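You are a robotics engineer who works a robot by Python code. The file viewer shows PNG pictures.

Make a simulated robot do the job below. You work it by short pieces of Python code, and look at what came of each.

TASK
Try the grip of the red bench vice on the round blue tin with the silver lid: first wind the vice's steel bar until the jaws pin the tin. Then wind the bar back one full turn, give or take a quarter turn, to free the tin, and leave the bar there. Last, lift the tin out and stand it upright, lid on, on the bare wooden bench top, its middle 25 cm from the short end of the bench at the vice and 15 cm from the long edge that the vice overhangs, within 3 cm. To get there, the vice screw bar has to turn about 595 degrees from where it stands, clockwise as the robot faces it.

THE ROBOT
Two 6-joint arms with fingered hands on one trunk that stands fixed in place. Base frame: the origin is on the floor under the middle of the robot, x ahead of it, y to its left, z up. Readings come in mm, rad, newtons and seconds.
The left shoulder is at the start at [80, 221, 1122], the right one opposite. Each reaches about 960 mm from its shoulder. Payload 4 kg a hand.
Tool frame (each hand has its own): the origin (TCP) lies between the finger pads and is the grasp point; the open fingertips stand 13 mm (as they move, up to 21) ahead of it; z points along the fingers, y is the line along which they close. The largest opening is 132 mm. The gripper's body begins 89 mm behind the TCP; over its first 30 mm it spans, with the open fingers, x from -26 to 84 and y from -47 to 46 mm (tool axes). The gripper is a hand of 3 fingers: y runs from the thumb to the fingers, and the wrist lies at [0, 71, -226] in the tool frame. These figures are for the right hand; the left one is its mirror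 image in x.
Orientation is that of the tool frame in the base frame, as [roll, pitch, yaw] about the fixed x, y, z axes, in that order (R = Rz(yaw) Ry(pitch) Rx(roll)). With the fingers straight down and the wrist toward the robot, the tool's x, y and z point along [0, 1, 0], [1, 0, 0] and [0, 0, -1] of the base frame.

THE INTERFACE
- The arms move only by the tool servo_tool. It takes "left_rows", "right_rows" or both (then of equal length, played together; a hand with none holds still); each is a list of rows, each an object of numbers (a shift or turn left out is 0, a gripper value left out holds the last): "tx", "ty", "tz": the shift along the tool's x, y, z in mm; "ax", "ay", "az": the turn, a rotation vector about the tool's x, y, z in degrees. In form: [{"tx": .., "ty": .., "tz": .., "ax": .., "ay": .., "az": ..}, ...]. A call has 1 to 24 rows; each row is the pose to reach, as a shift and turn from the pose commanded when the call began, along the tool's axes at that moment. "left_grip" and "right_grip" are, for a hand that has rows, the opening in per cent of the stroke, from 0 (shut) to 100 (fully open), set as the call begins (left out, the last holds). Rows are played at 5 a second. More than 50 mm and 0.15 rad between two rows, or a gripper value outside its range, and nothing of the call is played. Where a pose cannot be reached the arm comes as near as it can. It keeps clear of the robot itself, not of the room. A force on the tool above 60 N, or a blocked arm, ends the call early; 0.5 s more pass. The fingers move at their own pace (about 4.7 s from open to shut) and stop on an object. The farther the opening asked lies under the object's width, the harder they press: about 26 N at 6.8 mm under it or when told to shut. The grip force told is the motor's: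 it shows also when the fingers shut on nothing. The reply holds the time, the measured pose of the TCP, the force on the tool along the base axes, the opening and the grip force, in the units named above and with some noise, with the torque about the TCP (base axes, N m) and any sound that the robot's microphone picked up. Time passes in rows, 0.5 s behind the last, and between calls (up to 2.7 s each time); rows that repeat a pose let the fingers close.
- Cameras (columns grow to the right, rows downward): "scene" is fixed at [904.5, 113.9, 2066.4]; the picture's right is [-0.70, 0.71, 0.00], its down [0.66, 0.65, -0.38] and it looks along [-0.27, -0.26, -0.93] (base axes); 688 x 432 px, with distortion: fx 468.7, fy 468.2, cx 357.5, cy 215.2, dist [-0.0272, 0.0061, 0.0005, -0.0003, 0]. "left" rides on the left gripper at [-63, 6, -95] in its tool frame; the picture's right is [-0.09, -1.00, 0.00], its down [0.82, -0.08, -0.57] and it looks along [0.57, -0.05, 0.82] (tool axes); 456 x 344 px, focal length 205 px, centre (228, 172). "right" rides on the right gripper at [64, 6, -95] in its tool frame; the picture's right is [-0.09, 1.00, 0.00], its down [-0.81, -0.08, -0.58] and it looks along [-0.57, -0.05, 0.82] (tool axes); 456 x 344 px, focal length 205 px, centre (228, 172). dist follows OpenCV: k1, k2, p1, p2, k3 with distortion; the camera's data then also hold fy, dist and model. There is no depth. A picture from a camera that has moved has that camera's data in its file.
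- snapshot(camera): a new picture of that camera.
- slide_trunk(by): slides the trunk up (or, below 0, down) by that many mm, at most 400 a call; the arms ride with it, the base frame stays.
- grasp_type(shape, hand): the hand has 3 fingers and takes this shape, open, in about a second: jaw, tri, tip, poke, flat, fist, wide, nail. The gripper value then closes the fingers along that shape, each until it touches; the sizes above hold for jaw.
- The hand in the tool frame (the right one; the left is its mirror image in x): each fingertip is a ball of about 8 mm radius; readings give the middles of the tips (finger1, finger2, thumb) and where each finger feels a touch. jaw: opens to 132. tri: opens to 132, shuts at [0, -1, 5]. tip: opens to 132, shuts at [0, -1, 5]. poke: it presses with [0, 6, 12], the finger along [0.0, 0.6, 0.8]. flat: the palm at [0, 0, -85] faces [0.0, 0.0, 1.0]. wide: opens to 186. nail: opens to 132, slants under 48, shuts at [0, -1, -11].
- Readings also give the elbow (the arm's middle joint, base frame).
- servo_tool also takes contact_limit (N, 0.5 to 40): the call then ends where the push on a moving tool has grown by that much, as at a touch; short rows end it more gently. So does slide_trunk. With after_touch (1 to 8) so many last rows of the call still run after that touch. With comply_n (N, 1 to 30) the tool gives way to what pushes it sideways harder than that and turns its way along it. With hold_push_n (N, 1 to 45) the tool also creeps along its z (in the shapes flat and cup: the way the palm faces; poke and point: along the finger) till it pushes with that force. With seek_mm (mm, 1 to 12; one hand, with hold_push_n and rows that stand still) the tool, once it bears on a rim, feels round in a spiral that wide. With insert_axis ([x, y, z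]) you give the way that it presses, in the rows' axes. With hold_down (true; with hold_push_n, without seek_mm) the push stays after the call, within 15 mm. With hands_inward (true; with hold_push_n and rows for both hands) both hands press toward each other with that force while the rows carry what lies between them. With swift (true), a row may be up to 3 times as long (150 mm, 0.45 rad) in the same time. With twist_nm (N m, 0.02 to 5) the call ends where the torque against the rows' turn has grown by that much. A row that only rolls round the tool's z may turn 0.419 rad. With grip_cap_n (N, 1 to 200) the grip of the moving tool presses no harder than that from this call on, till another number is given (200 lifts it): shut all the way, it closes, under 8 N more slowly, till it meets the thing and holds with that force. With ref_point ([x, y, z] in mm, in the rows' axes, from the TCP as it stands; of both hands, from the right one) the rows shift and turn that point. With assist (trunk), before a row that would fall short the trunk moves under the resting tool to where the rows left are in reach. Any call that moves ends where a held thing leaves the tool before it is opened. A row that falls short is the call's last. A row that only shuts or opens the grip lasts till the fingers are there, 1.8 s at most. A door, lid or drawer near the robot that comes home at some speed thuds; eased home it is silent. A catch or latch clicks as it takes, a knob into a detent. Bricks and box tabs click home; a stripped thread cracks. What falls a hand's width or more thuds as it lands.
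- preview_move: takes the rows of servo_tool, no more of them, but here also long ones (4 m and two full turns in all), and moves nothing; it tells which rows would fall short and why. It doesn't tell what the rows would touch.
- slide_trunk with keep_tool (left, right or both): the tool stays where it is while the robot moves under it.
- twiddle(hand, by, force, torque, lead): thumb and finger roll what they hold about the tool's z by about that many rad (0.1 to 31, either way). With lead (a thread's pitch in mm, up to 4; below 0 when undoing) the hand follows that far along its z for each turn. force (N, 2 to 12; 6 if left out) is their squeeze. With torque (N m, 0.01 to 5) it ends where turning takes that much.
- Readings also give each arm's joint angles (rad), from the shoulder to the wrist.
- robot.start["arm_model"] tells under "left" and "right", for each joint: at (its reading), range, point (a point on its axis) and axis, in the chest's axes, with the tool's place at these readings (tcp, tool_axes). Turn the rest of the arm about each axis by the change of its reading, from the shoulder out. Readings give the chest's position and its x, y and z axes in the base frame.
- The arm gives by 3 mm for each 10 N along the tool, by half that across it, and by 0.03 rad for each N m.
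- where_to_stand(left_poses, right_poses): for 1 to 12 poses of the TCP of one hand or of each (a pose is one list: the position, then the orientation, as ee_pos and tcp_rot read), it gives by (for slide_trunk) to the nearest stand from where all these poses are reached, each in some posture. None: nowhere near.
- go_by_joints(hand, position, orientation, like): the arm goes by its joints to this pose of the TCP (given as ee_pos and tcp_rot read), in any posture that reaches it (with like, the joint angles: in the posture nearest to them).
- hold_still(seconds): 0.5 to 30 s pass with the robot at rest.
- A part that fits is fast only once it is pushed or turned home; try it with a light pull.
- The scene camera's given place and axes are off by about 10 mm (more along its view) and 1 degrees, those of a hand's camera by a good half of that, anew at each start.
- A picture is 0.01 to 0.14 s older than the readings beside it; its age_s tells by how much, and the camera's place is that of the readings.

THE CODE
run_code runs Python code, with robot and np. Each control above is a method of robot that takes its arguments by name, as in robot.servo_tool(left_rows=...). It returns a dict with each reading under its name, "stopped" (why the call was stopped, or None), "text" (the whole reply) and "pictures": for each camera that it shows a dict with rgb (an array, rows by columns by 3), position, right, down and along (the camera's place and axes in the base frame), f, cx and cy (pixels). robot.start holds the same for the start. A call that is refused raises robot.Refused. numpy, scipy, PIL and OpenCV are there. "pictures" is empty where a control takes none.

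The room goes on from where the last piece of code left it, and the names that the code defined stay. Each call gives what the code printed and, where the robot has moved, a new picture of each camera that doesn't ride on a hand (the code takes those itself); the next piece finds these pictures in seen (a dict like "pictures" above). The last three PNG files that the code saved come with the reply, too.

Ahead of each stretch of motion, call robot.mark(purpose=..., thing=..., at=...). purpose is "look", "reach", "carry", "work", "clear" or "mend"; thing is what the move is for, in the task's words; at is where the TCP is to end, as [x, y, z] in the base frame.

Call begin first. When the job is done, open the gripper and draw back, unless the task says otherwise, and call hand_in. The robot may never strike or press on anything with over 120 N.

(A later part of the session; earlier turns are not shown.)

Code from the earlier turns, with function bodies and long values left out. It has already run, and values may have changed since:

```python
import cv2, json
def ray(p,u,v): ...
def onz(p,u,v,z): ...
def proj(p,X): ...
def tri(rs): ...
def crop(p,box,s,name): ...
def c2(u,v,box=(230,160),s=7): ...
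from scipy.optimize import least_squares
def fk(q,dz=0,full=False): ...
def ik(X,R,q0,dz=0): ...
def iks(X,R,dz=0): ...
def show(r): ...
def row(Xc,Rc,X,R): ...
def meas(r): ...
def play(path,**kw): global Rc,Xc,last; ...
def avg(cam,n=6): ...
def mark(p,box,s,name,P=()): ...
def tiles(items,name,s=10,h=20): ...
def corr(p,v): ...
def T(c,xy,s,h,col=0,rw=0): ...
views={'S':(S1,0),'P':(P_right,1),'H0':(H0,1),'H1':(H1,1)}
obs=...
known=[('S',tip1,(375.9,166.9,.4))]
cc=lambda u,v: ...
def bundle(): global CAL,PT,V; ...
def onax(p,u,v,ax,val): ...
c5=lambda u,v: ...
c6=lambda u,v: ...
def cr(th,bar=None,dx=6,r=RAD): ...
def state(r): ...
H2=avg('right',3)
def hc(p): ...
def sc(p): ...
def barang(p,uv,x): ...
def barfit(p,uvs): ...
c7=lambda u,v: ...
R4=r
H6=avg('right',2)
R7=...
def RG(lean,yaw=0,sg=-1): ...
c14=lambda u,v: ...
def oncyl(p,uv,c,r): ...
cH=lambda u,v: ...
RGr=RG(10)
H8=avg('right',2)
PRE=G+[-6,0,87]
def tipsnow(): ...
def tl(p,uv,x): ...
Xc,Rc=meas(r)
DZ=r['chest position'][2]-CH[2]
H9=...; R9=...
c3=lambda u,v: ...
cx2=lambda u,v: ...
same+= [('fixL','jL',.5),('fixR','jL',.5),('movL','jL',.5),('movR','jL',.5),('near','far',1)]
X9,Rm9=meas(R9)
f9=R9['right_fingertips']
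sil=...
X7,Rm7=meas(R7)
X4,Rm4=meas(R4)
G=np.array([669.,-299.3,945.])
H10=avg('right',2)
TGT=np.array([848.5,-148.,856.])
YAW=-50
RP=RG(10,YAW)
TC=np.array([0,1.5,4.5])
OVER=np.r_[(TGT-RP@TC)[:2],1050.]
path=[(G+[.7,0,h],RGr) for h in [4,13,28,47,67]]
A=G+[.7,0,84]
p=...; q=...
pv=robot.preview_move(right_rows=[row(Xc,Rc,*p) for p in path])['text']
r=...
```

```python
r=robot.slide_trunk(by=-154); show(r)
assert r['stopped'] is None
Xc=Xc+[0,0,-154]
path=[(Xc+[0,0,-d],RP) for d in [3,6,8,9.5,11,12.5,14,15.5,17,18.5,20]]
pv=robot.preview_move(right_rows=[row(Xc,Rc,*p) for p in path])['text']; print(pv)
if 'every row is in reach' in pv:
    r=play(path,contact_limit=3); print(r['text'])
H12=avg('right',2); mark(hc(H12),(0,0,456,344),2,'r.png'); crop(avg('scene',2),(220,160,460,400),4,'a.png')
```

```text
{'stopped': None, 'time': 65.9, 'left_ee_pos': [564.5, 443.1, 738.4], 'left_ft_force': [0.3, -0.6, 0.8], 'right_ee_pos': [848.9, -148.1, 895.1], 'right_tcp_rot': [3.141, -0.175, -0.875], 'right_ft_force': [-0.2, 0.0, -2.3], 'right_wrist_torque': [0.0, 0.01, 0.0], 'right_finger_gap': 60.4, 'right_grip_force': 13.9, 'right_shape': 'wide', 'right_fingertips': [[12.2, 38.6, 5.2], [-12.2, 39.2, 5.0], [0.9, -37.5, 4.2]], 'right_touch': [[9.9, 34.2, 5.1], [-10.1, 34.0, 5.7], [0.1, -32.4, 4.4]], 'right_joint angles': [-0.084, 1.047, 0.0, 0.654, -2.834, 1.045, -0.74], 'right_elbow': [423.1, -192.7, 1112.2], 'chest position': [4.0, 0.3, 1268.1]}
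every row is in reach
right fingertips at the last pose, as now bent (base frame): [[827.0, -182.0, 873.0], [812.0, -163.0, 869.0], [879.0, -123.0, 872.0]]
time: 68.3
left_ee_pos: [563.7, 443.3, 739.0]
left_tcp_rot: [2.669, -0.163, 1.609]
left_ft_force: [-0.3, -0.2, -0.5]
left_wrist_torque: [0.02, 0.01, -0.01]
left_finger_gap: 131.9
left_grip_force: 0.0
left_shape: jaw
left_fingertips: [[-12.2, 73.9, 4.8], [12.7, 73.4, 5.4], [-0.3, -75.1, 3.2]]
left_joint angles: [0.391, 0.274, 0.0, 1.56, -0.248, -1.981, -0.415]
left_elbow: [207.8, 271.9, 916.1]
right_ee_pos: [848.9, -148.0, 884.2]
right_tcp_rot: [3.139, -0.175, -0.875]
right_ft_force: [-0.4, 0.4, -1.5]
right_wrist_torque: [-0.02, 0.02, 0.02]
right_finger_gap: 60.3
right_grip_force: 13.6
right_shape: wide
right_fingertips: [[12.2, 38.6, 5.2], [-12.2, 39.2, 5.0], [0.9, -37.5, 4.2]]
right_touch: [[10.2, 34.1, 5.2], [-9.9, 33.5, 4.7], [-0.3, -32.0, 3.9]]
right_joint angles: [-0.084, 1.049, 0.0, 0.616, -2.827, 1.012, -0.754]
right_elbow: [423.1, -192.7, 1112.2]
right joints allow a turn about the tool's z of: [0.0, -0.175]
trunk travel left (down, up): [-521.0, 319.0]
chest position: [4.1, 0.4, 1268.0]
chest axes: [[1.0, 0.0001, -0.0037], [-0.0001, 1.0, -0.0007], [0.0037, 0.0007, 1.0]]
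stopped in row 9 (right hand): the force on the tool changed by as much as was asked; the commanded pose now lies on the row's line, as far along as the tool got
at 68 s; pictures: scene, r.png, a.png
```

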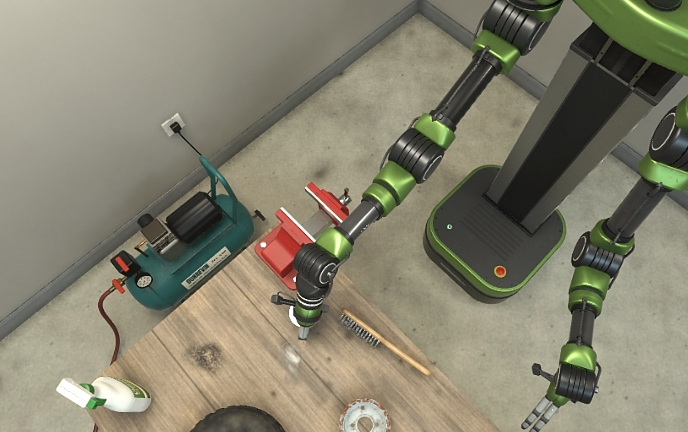

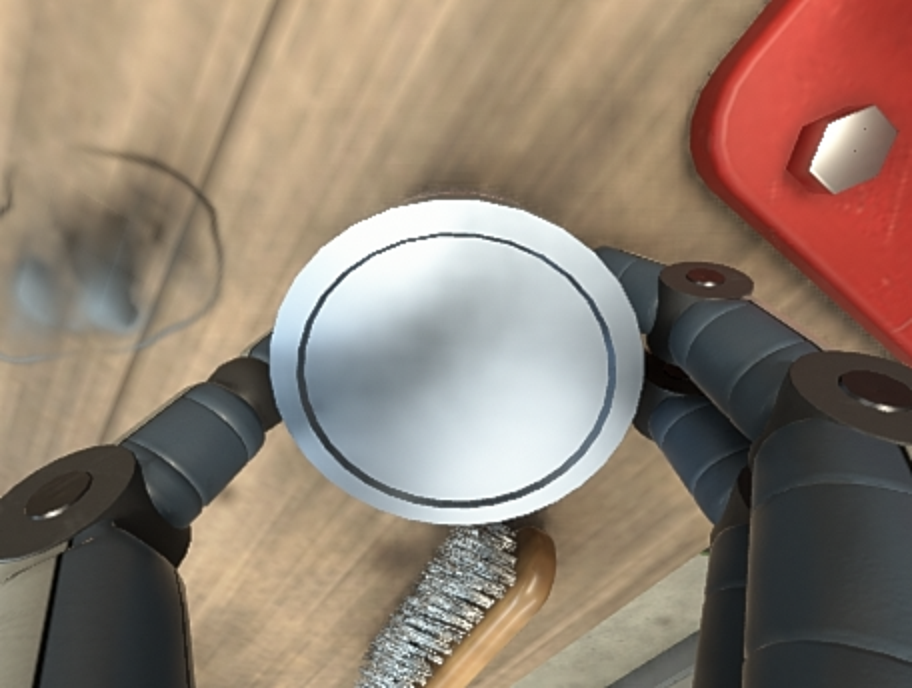

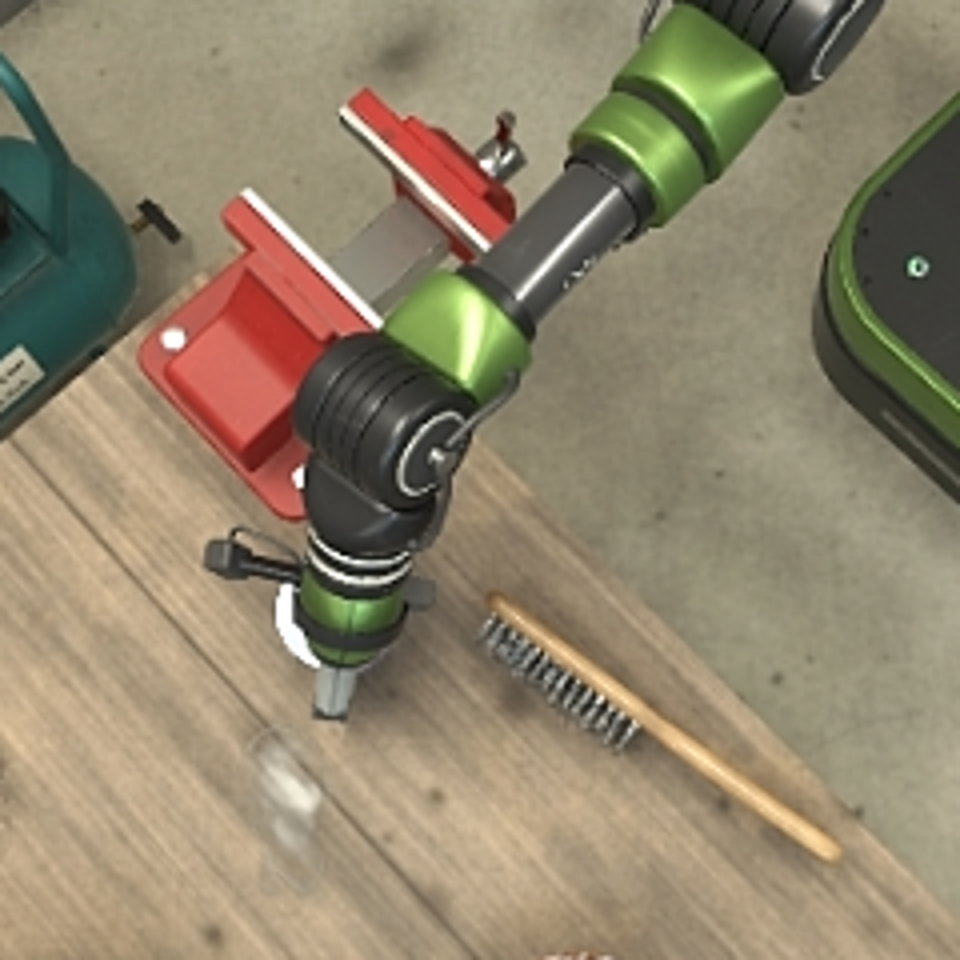

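```python
END=np.array([745,-125,1030.])
robot.mark(purpose='clear',thing='round blue tin',at=END.tolist())
B=Xc.copy();RB=Rc.copy()
r=play([(B,RB)],right_grip=56); show(r)
if r['right_finger_gap']>90:
    path=[(B+d,RB) for d in np.array([[0,0,12],[0,0,38],[-4,1,70],[-22,5,102],[-54,12,127],[-85,19,141]])]+[(END,RB)]
    pv=robot.preview_move(right_rows=[row(Xc,Rc,*p) for p in path])['text']; print(pv)
    if 'every row is in reach' in pv: r=play(path); show(r)
H13=avg('right',3); S13=avg('scene',4)
ring=[TGT+[36.4*np.cos(a),36.4*np.sin(a),52] for a in np.arange(12)*np.pi/6]
mark(hc(H13),(0,0,456,344),2,'r.png',ring); mark(sc(S13),(220,160,420,380),5,'a.png',ring+[PT['bartop'],PT['movR'],PT['movL']])
```

```text
{'stopped': None, 'time': 69.7, 'left_ee_pos': [563.6, 443.2, 739.0], 'left_ft_force': [-0.9, -0.4, 0.6], 'right_ee_pos': [849.2, -147.9, 883.9], 'right_tcp_rot': [3.141, -0.175, -0.875], 'right_ft_force': [0.0, 0.4, -0.8], 'right_mean force': [-0.13, -0.24, -0.25], 'right_wrist_torque': [0.01, 0.01, 0.0], 'right_finger_gap': 103.1, 'right_grip_force': 0.0, 'right_shape': 'wide', 'right_fingertips': [[11.3, 58.7, 5.6], [-12.4, 59.5, 5.2], [0.3, -61.1, 3.9]], 'right_joint angles': [-0.084, 1.049, 0.0, 0.613, -2.827, 1.007, -0.756], 'right_elbow': [423.1, -192.7, 1112.2], "right joints allow a turn about the tool's z of": [0.0, -0.175], 'chest position': [3.9, 0.4, 1268.1]}
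right hand would fall short: row 7 (row 7: joint 4 at its end (1 is at the shoulder); short by 11.0 mm and 0.035 rad; another posture of the arm reaches the last pose; with assist the robot looks for a place from which the rows are in reach)
right fingertips at the last pose, as now bent (base frame): [[708.0, -172.0, 1026.0], [693.0, -154.0, 1021.0], [792.0, -86.0, 1025.0]]
at 70 s; pictures: scene, r.png, a.png
```

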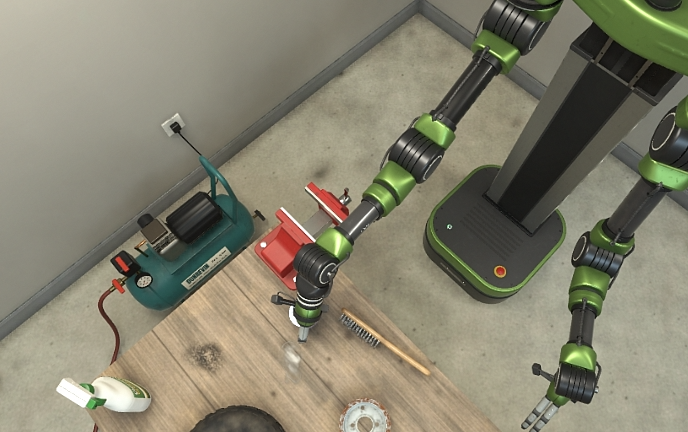

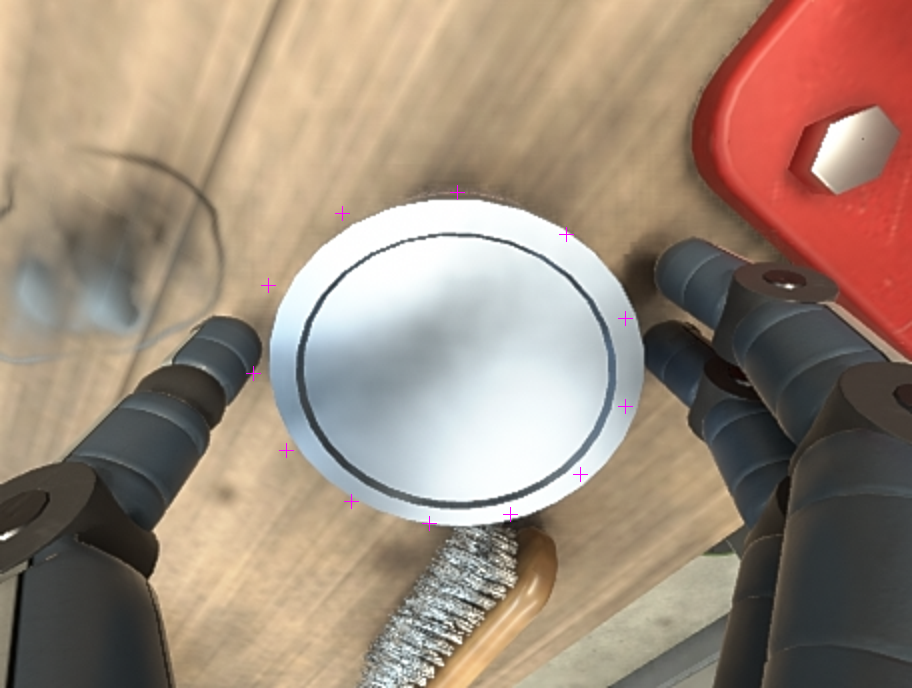

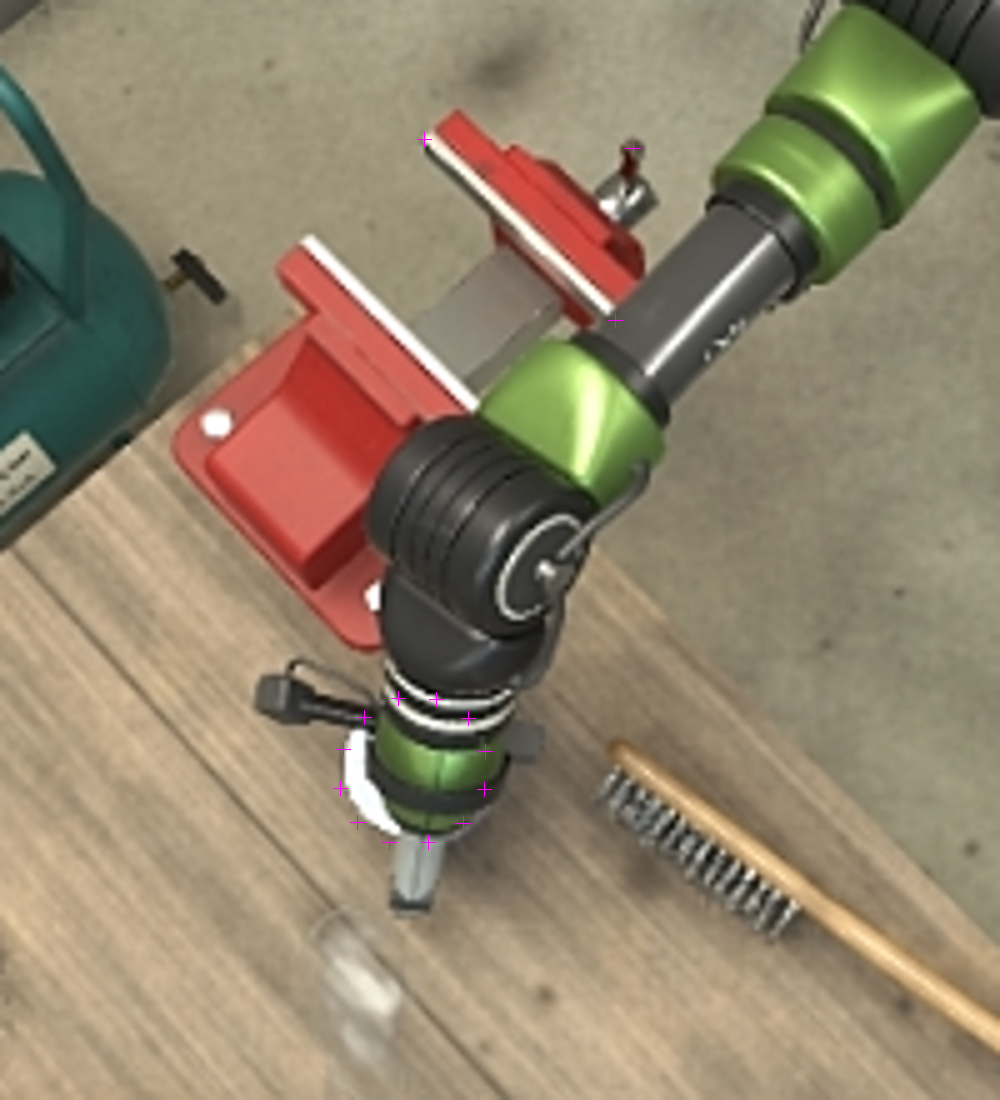

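```python
D=np.array([[0,0,12],[0,0,38],[-4,1,70],[-22,5,102],[-54,12,127],[-85,19,141],END-B])
path=[(B+d,RG(10,y)) for d,y in zip(D,[-50,-50,-46,-41,-35,-30,-28])]
pv=robot.preview_move(right_rows=[row(Xc,Rc,*p) for p in path])['text']; print(pv)
if 'every row is in reach' in pv: r=play(path); show(r)
H13=avg('right',3); S13=avg('scene',4)
mark(hc(H13),(0,0,456,344),2,'r.png',ring+[PT['bartop']]); mark(sc(S13),(220,160,420,380),5,'a.png',ring+[PT['bartop'],PT['movR'],PT['movL']])
g=S13['rgb'].astype(int); m=((g.min(2)>195)).astype(np.uint8); m[:290]=0;m[340:]=0;m[:,:280]=0;m[:,325:]=0
cs=max(cv2.findContours(m,cv2.RETR_EXTERNAL,cv2.CHAIN_APPROX_NONE)[0],key=cv2.contourArea); (u,v),rr=cv2.minEnclosingCircle(cs)
c=onz(sc(S13),u,v,908); print(c,rr,'from short end',c[1]+398,'from long edge',c[0]-698.5)
```

```text
every row is in reach
right fingertips at the last pose, as now bent (base frame): [[729.0, -182.0, 1025.0], [708.0, -171.0, 1021.0], [774.0, -71.0, 1025.0]]
{'stopped': None, 'time': 71.8, 'left_ee_pos': [563.7, 443.2, 738.8], 'left_ft_force': [0.6, -0.5, -1.3], 'right_ee_pos': [743.3, -124.9, 1029.0], 'right_tcp_rot': [-3.141, -0.177, -0.485], 'right_ft_force': [0.1, 0.5, -0.1], 'right_wrist_torque': [-0.04, -0.03, -0.05], 'right_finger_gap': 103.8, 'right_grip_force': 0.0, 'right_shape': 'wide', 'right_fingertips': [[11.5, 59.7, 5.2], [-11.7, 60.1, 5.4], [0.3, -61.1, 3.9]], 'right_joint angles': [-0.086, 0.873, 0.0, 1.417, -2.646, 1.719, -0.846], 'right_elbow': [389.4, -192.8, 1056.7], "right joints allow a turn about the tool's z of": [0.349, -0.524], 'chest position': [3.8, 0.4, 1268.1]}
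[ 844.742 -149.054  908.   ] 15.000236511230469 from short end 248.9463062319025 from long edge 146.24244158067586
at 72 s; pictures: scene, r.png, a.png
```

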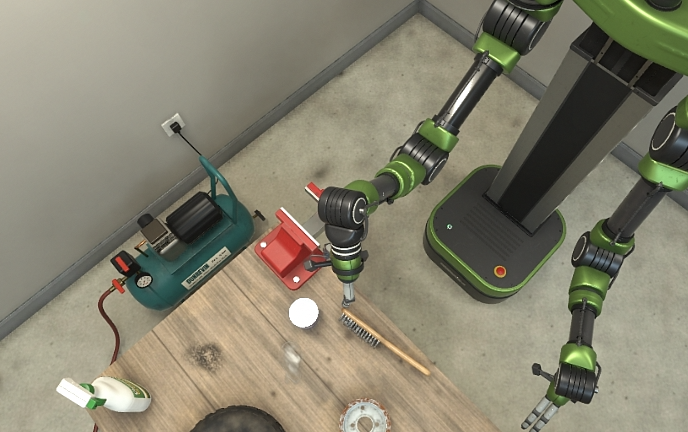

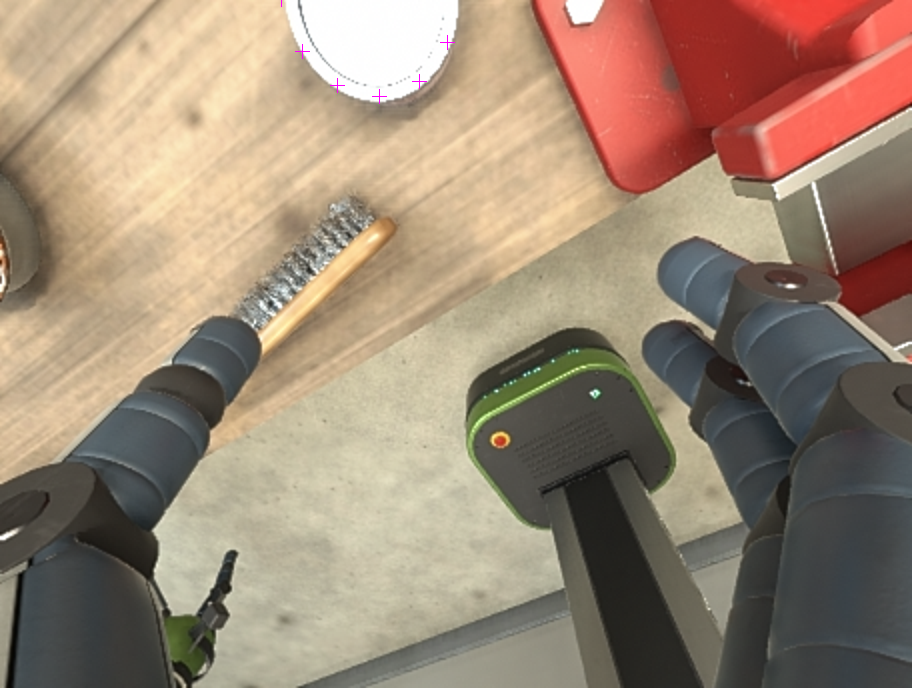

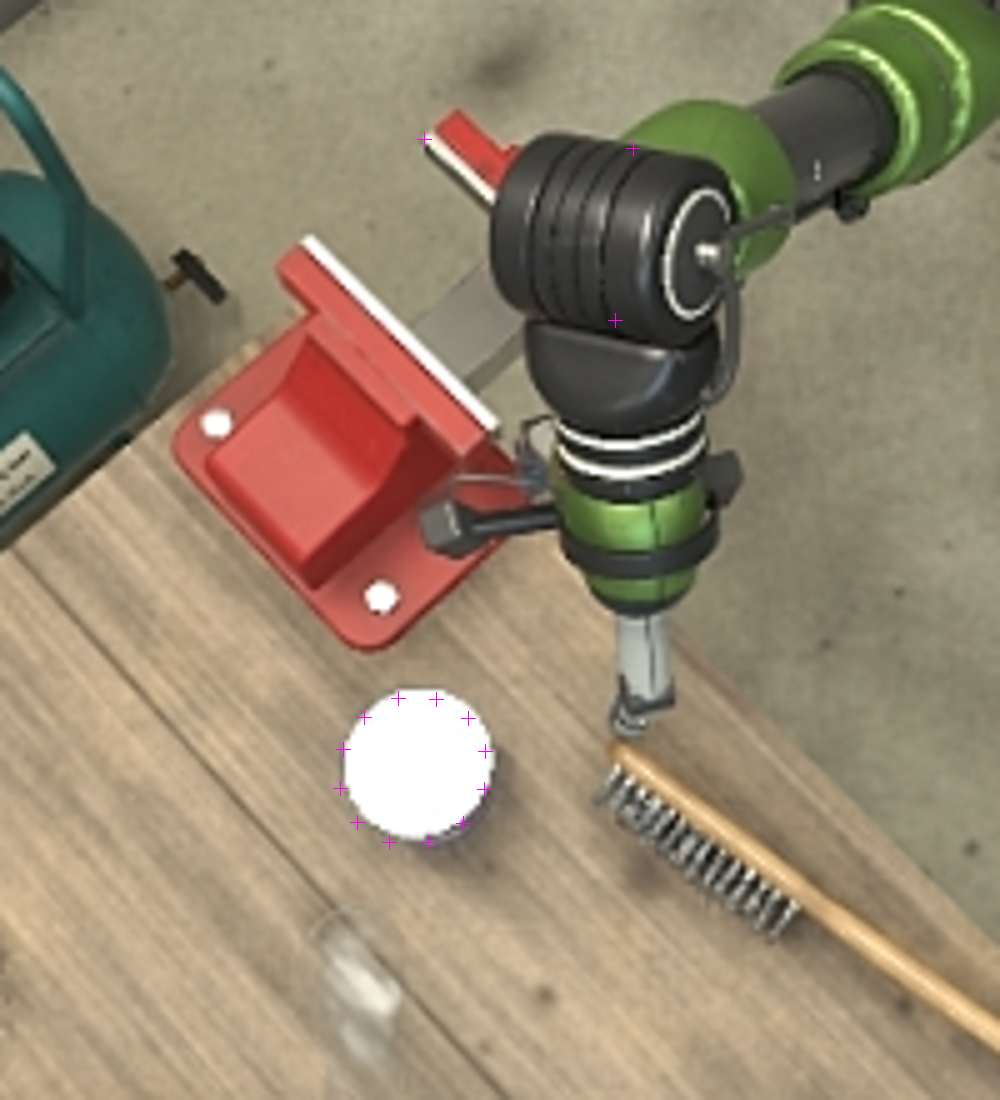

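Request:
hand_in()

```text
Handed in.
```

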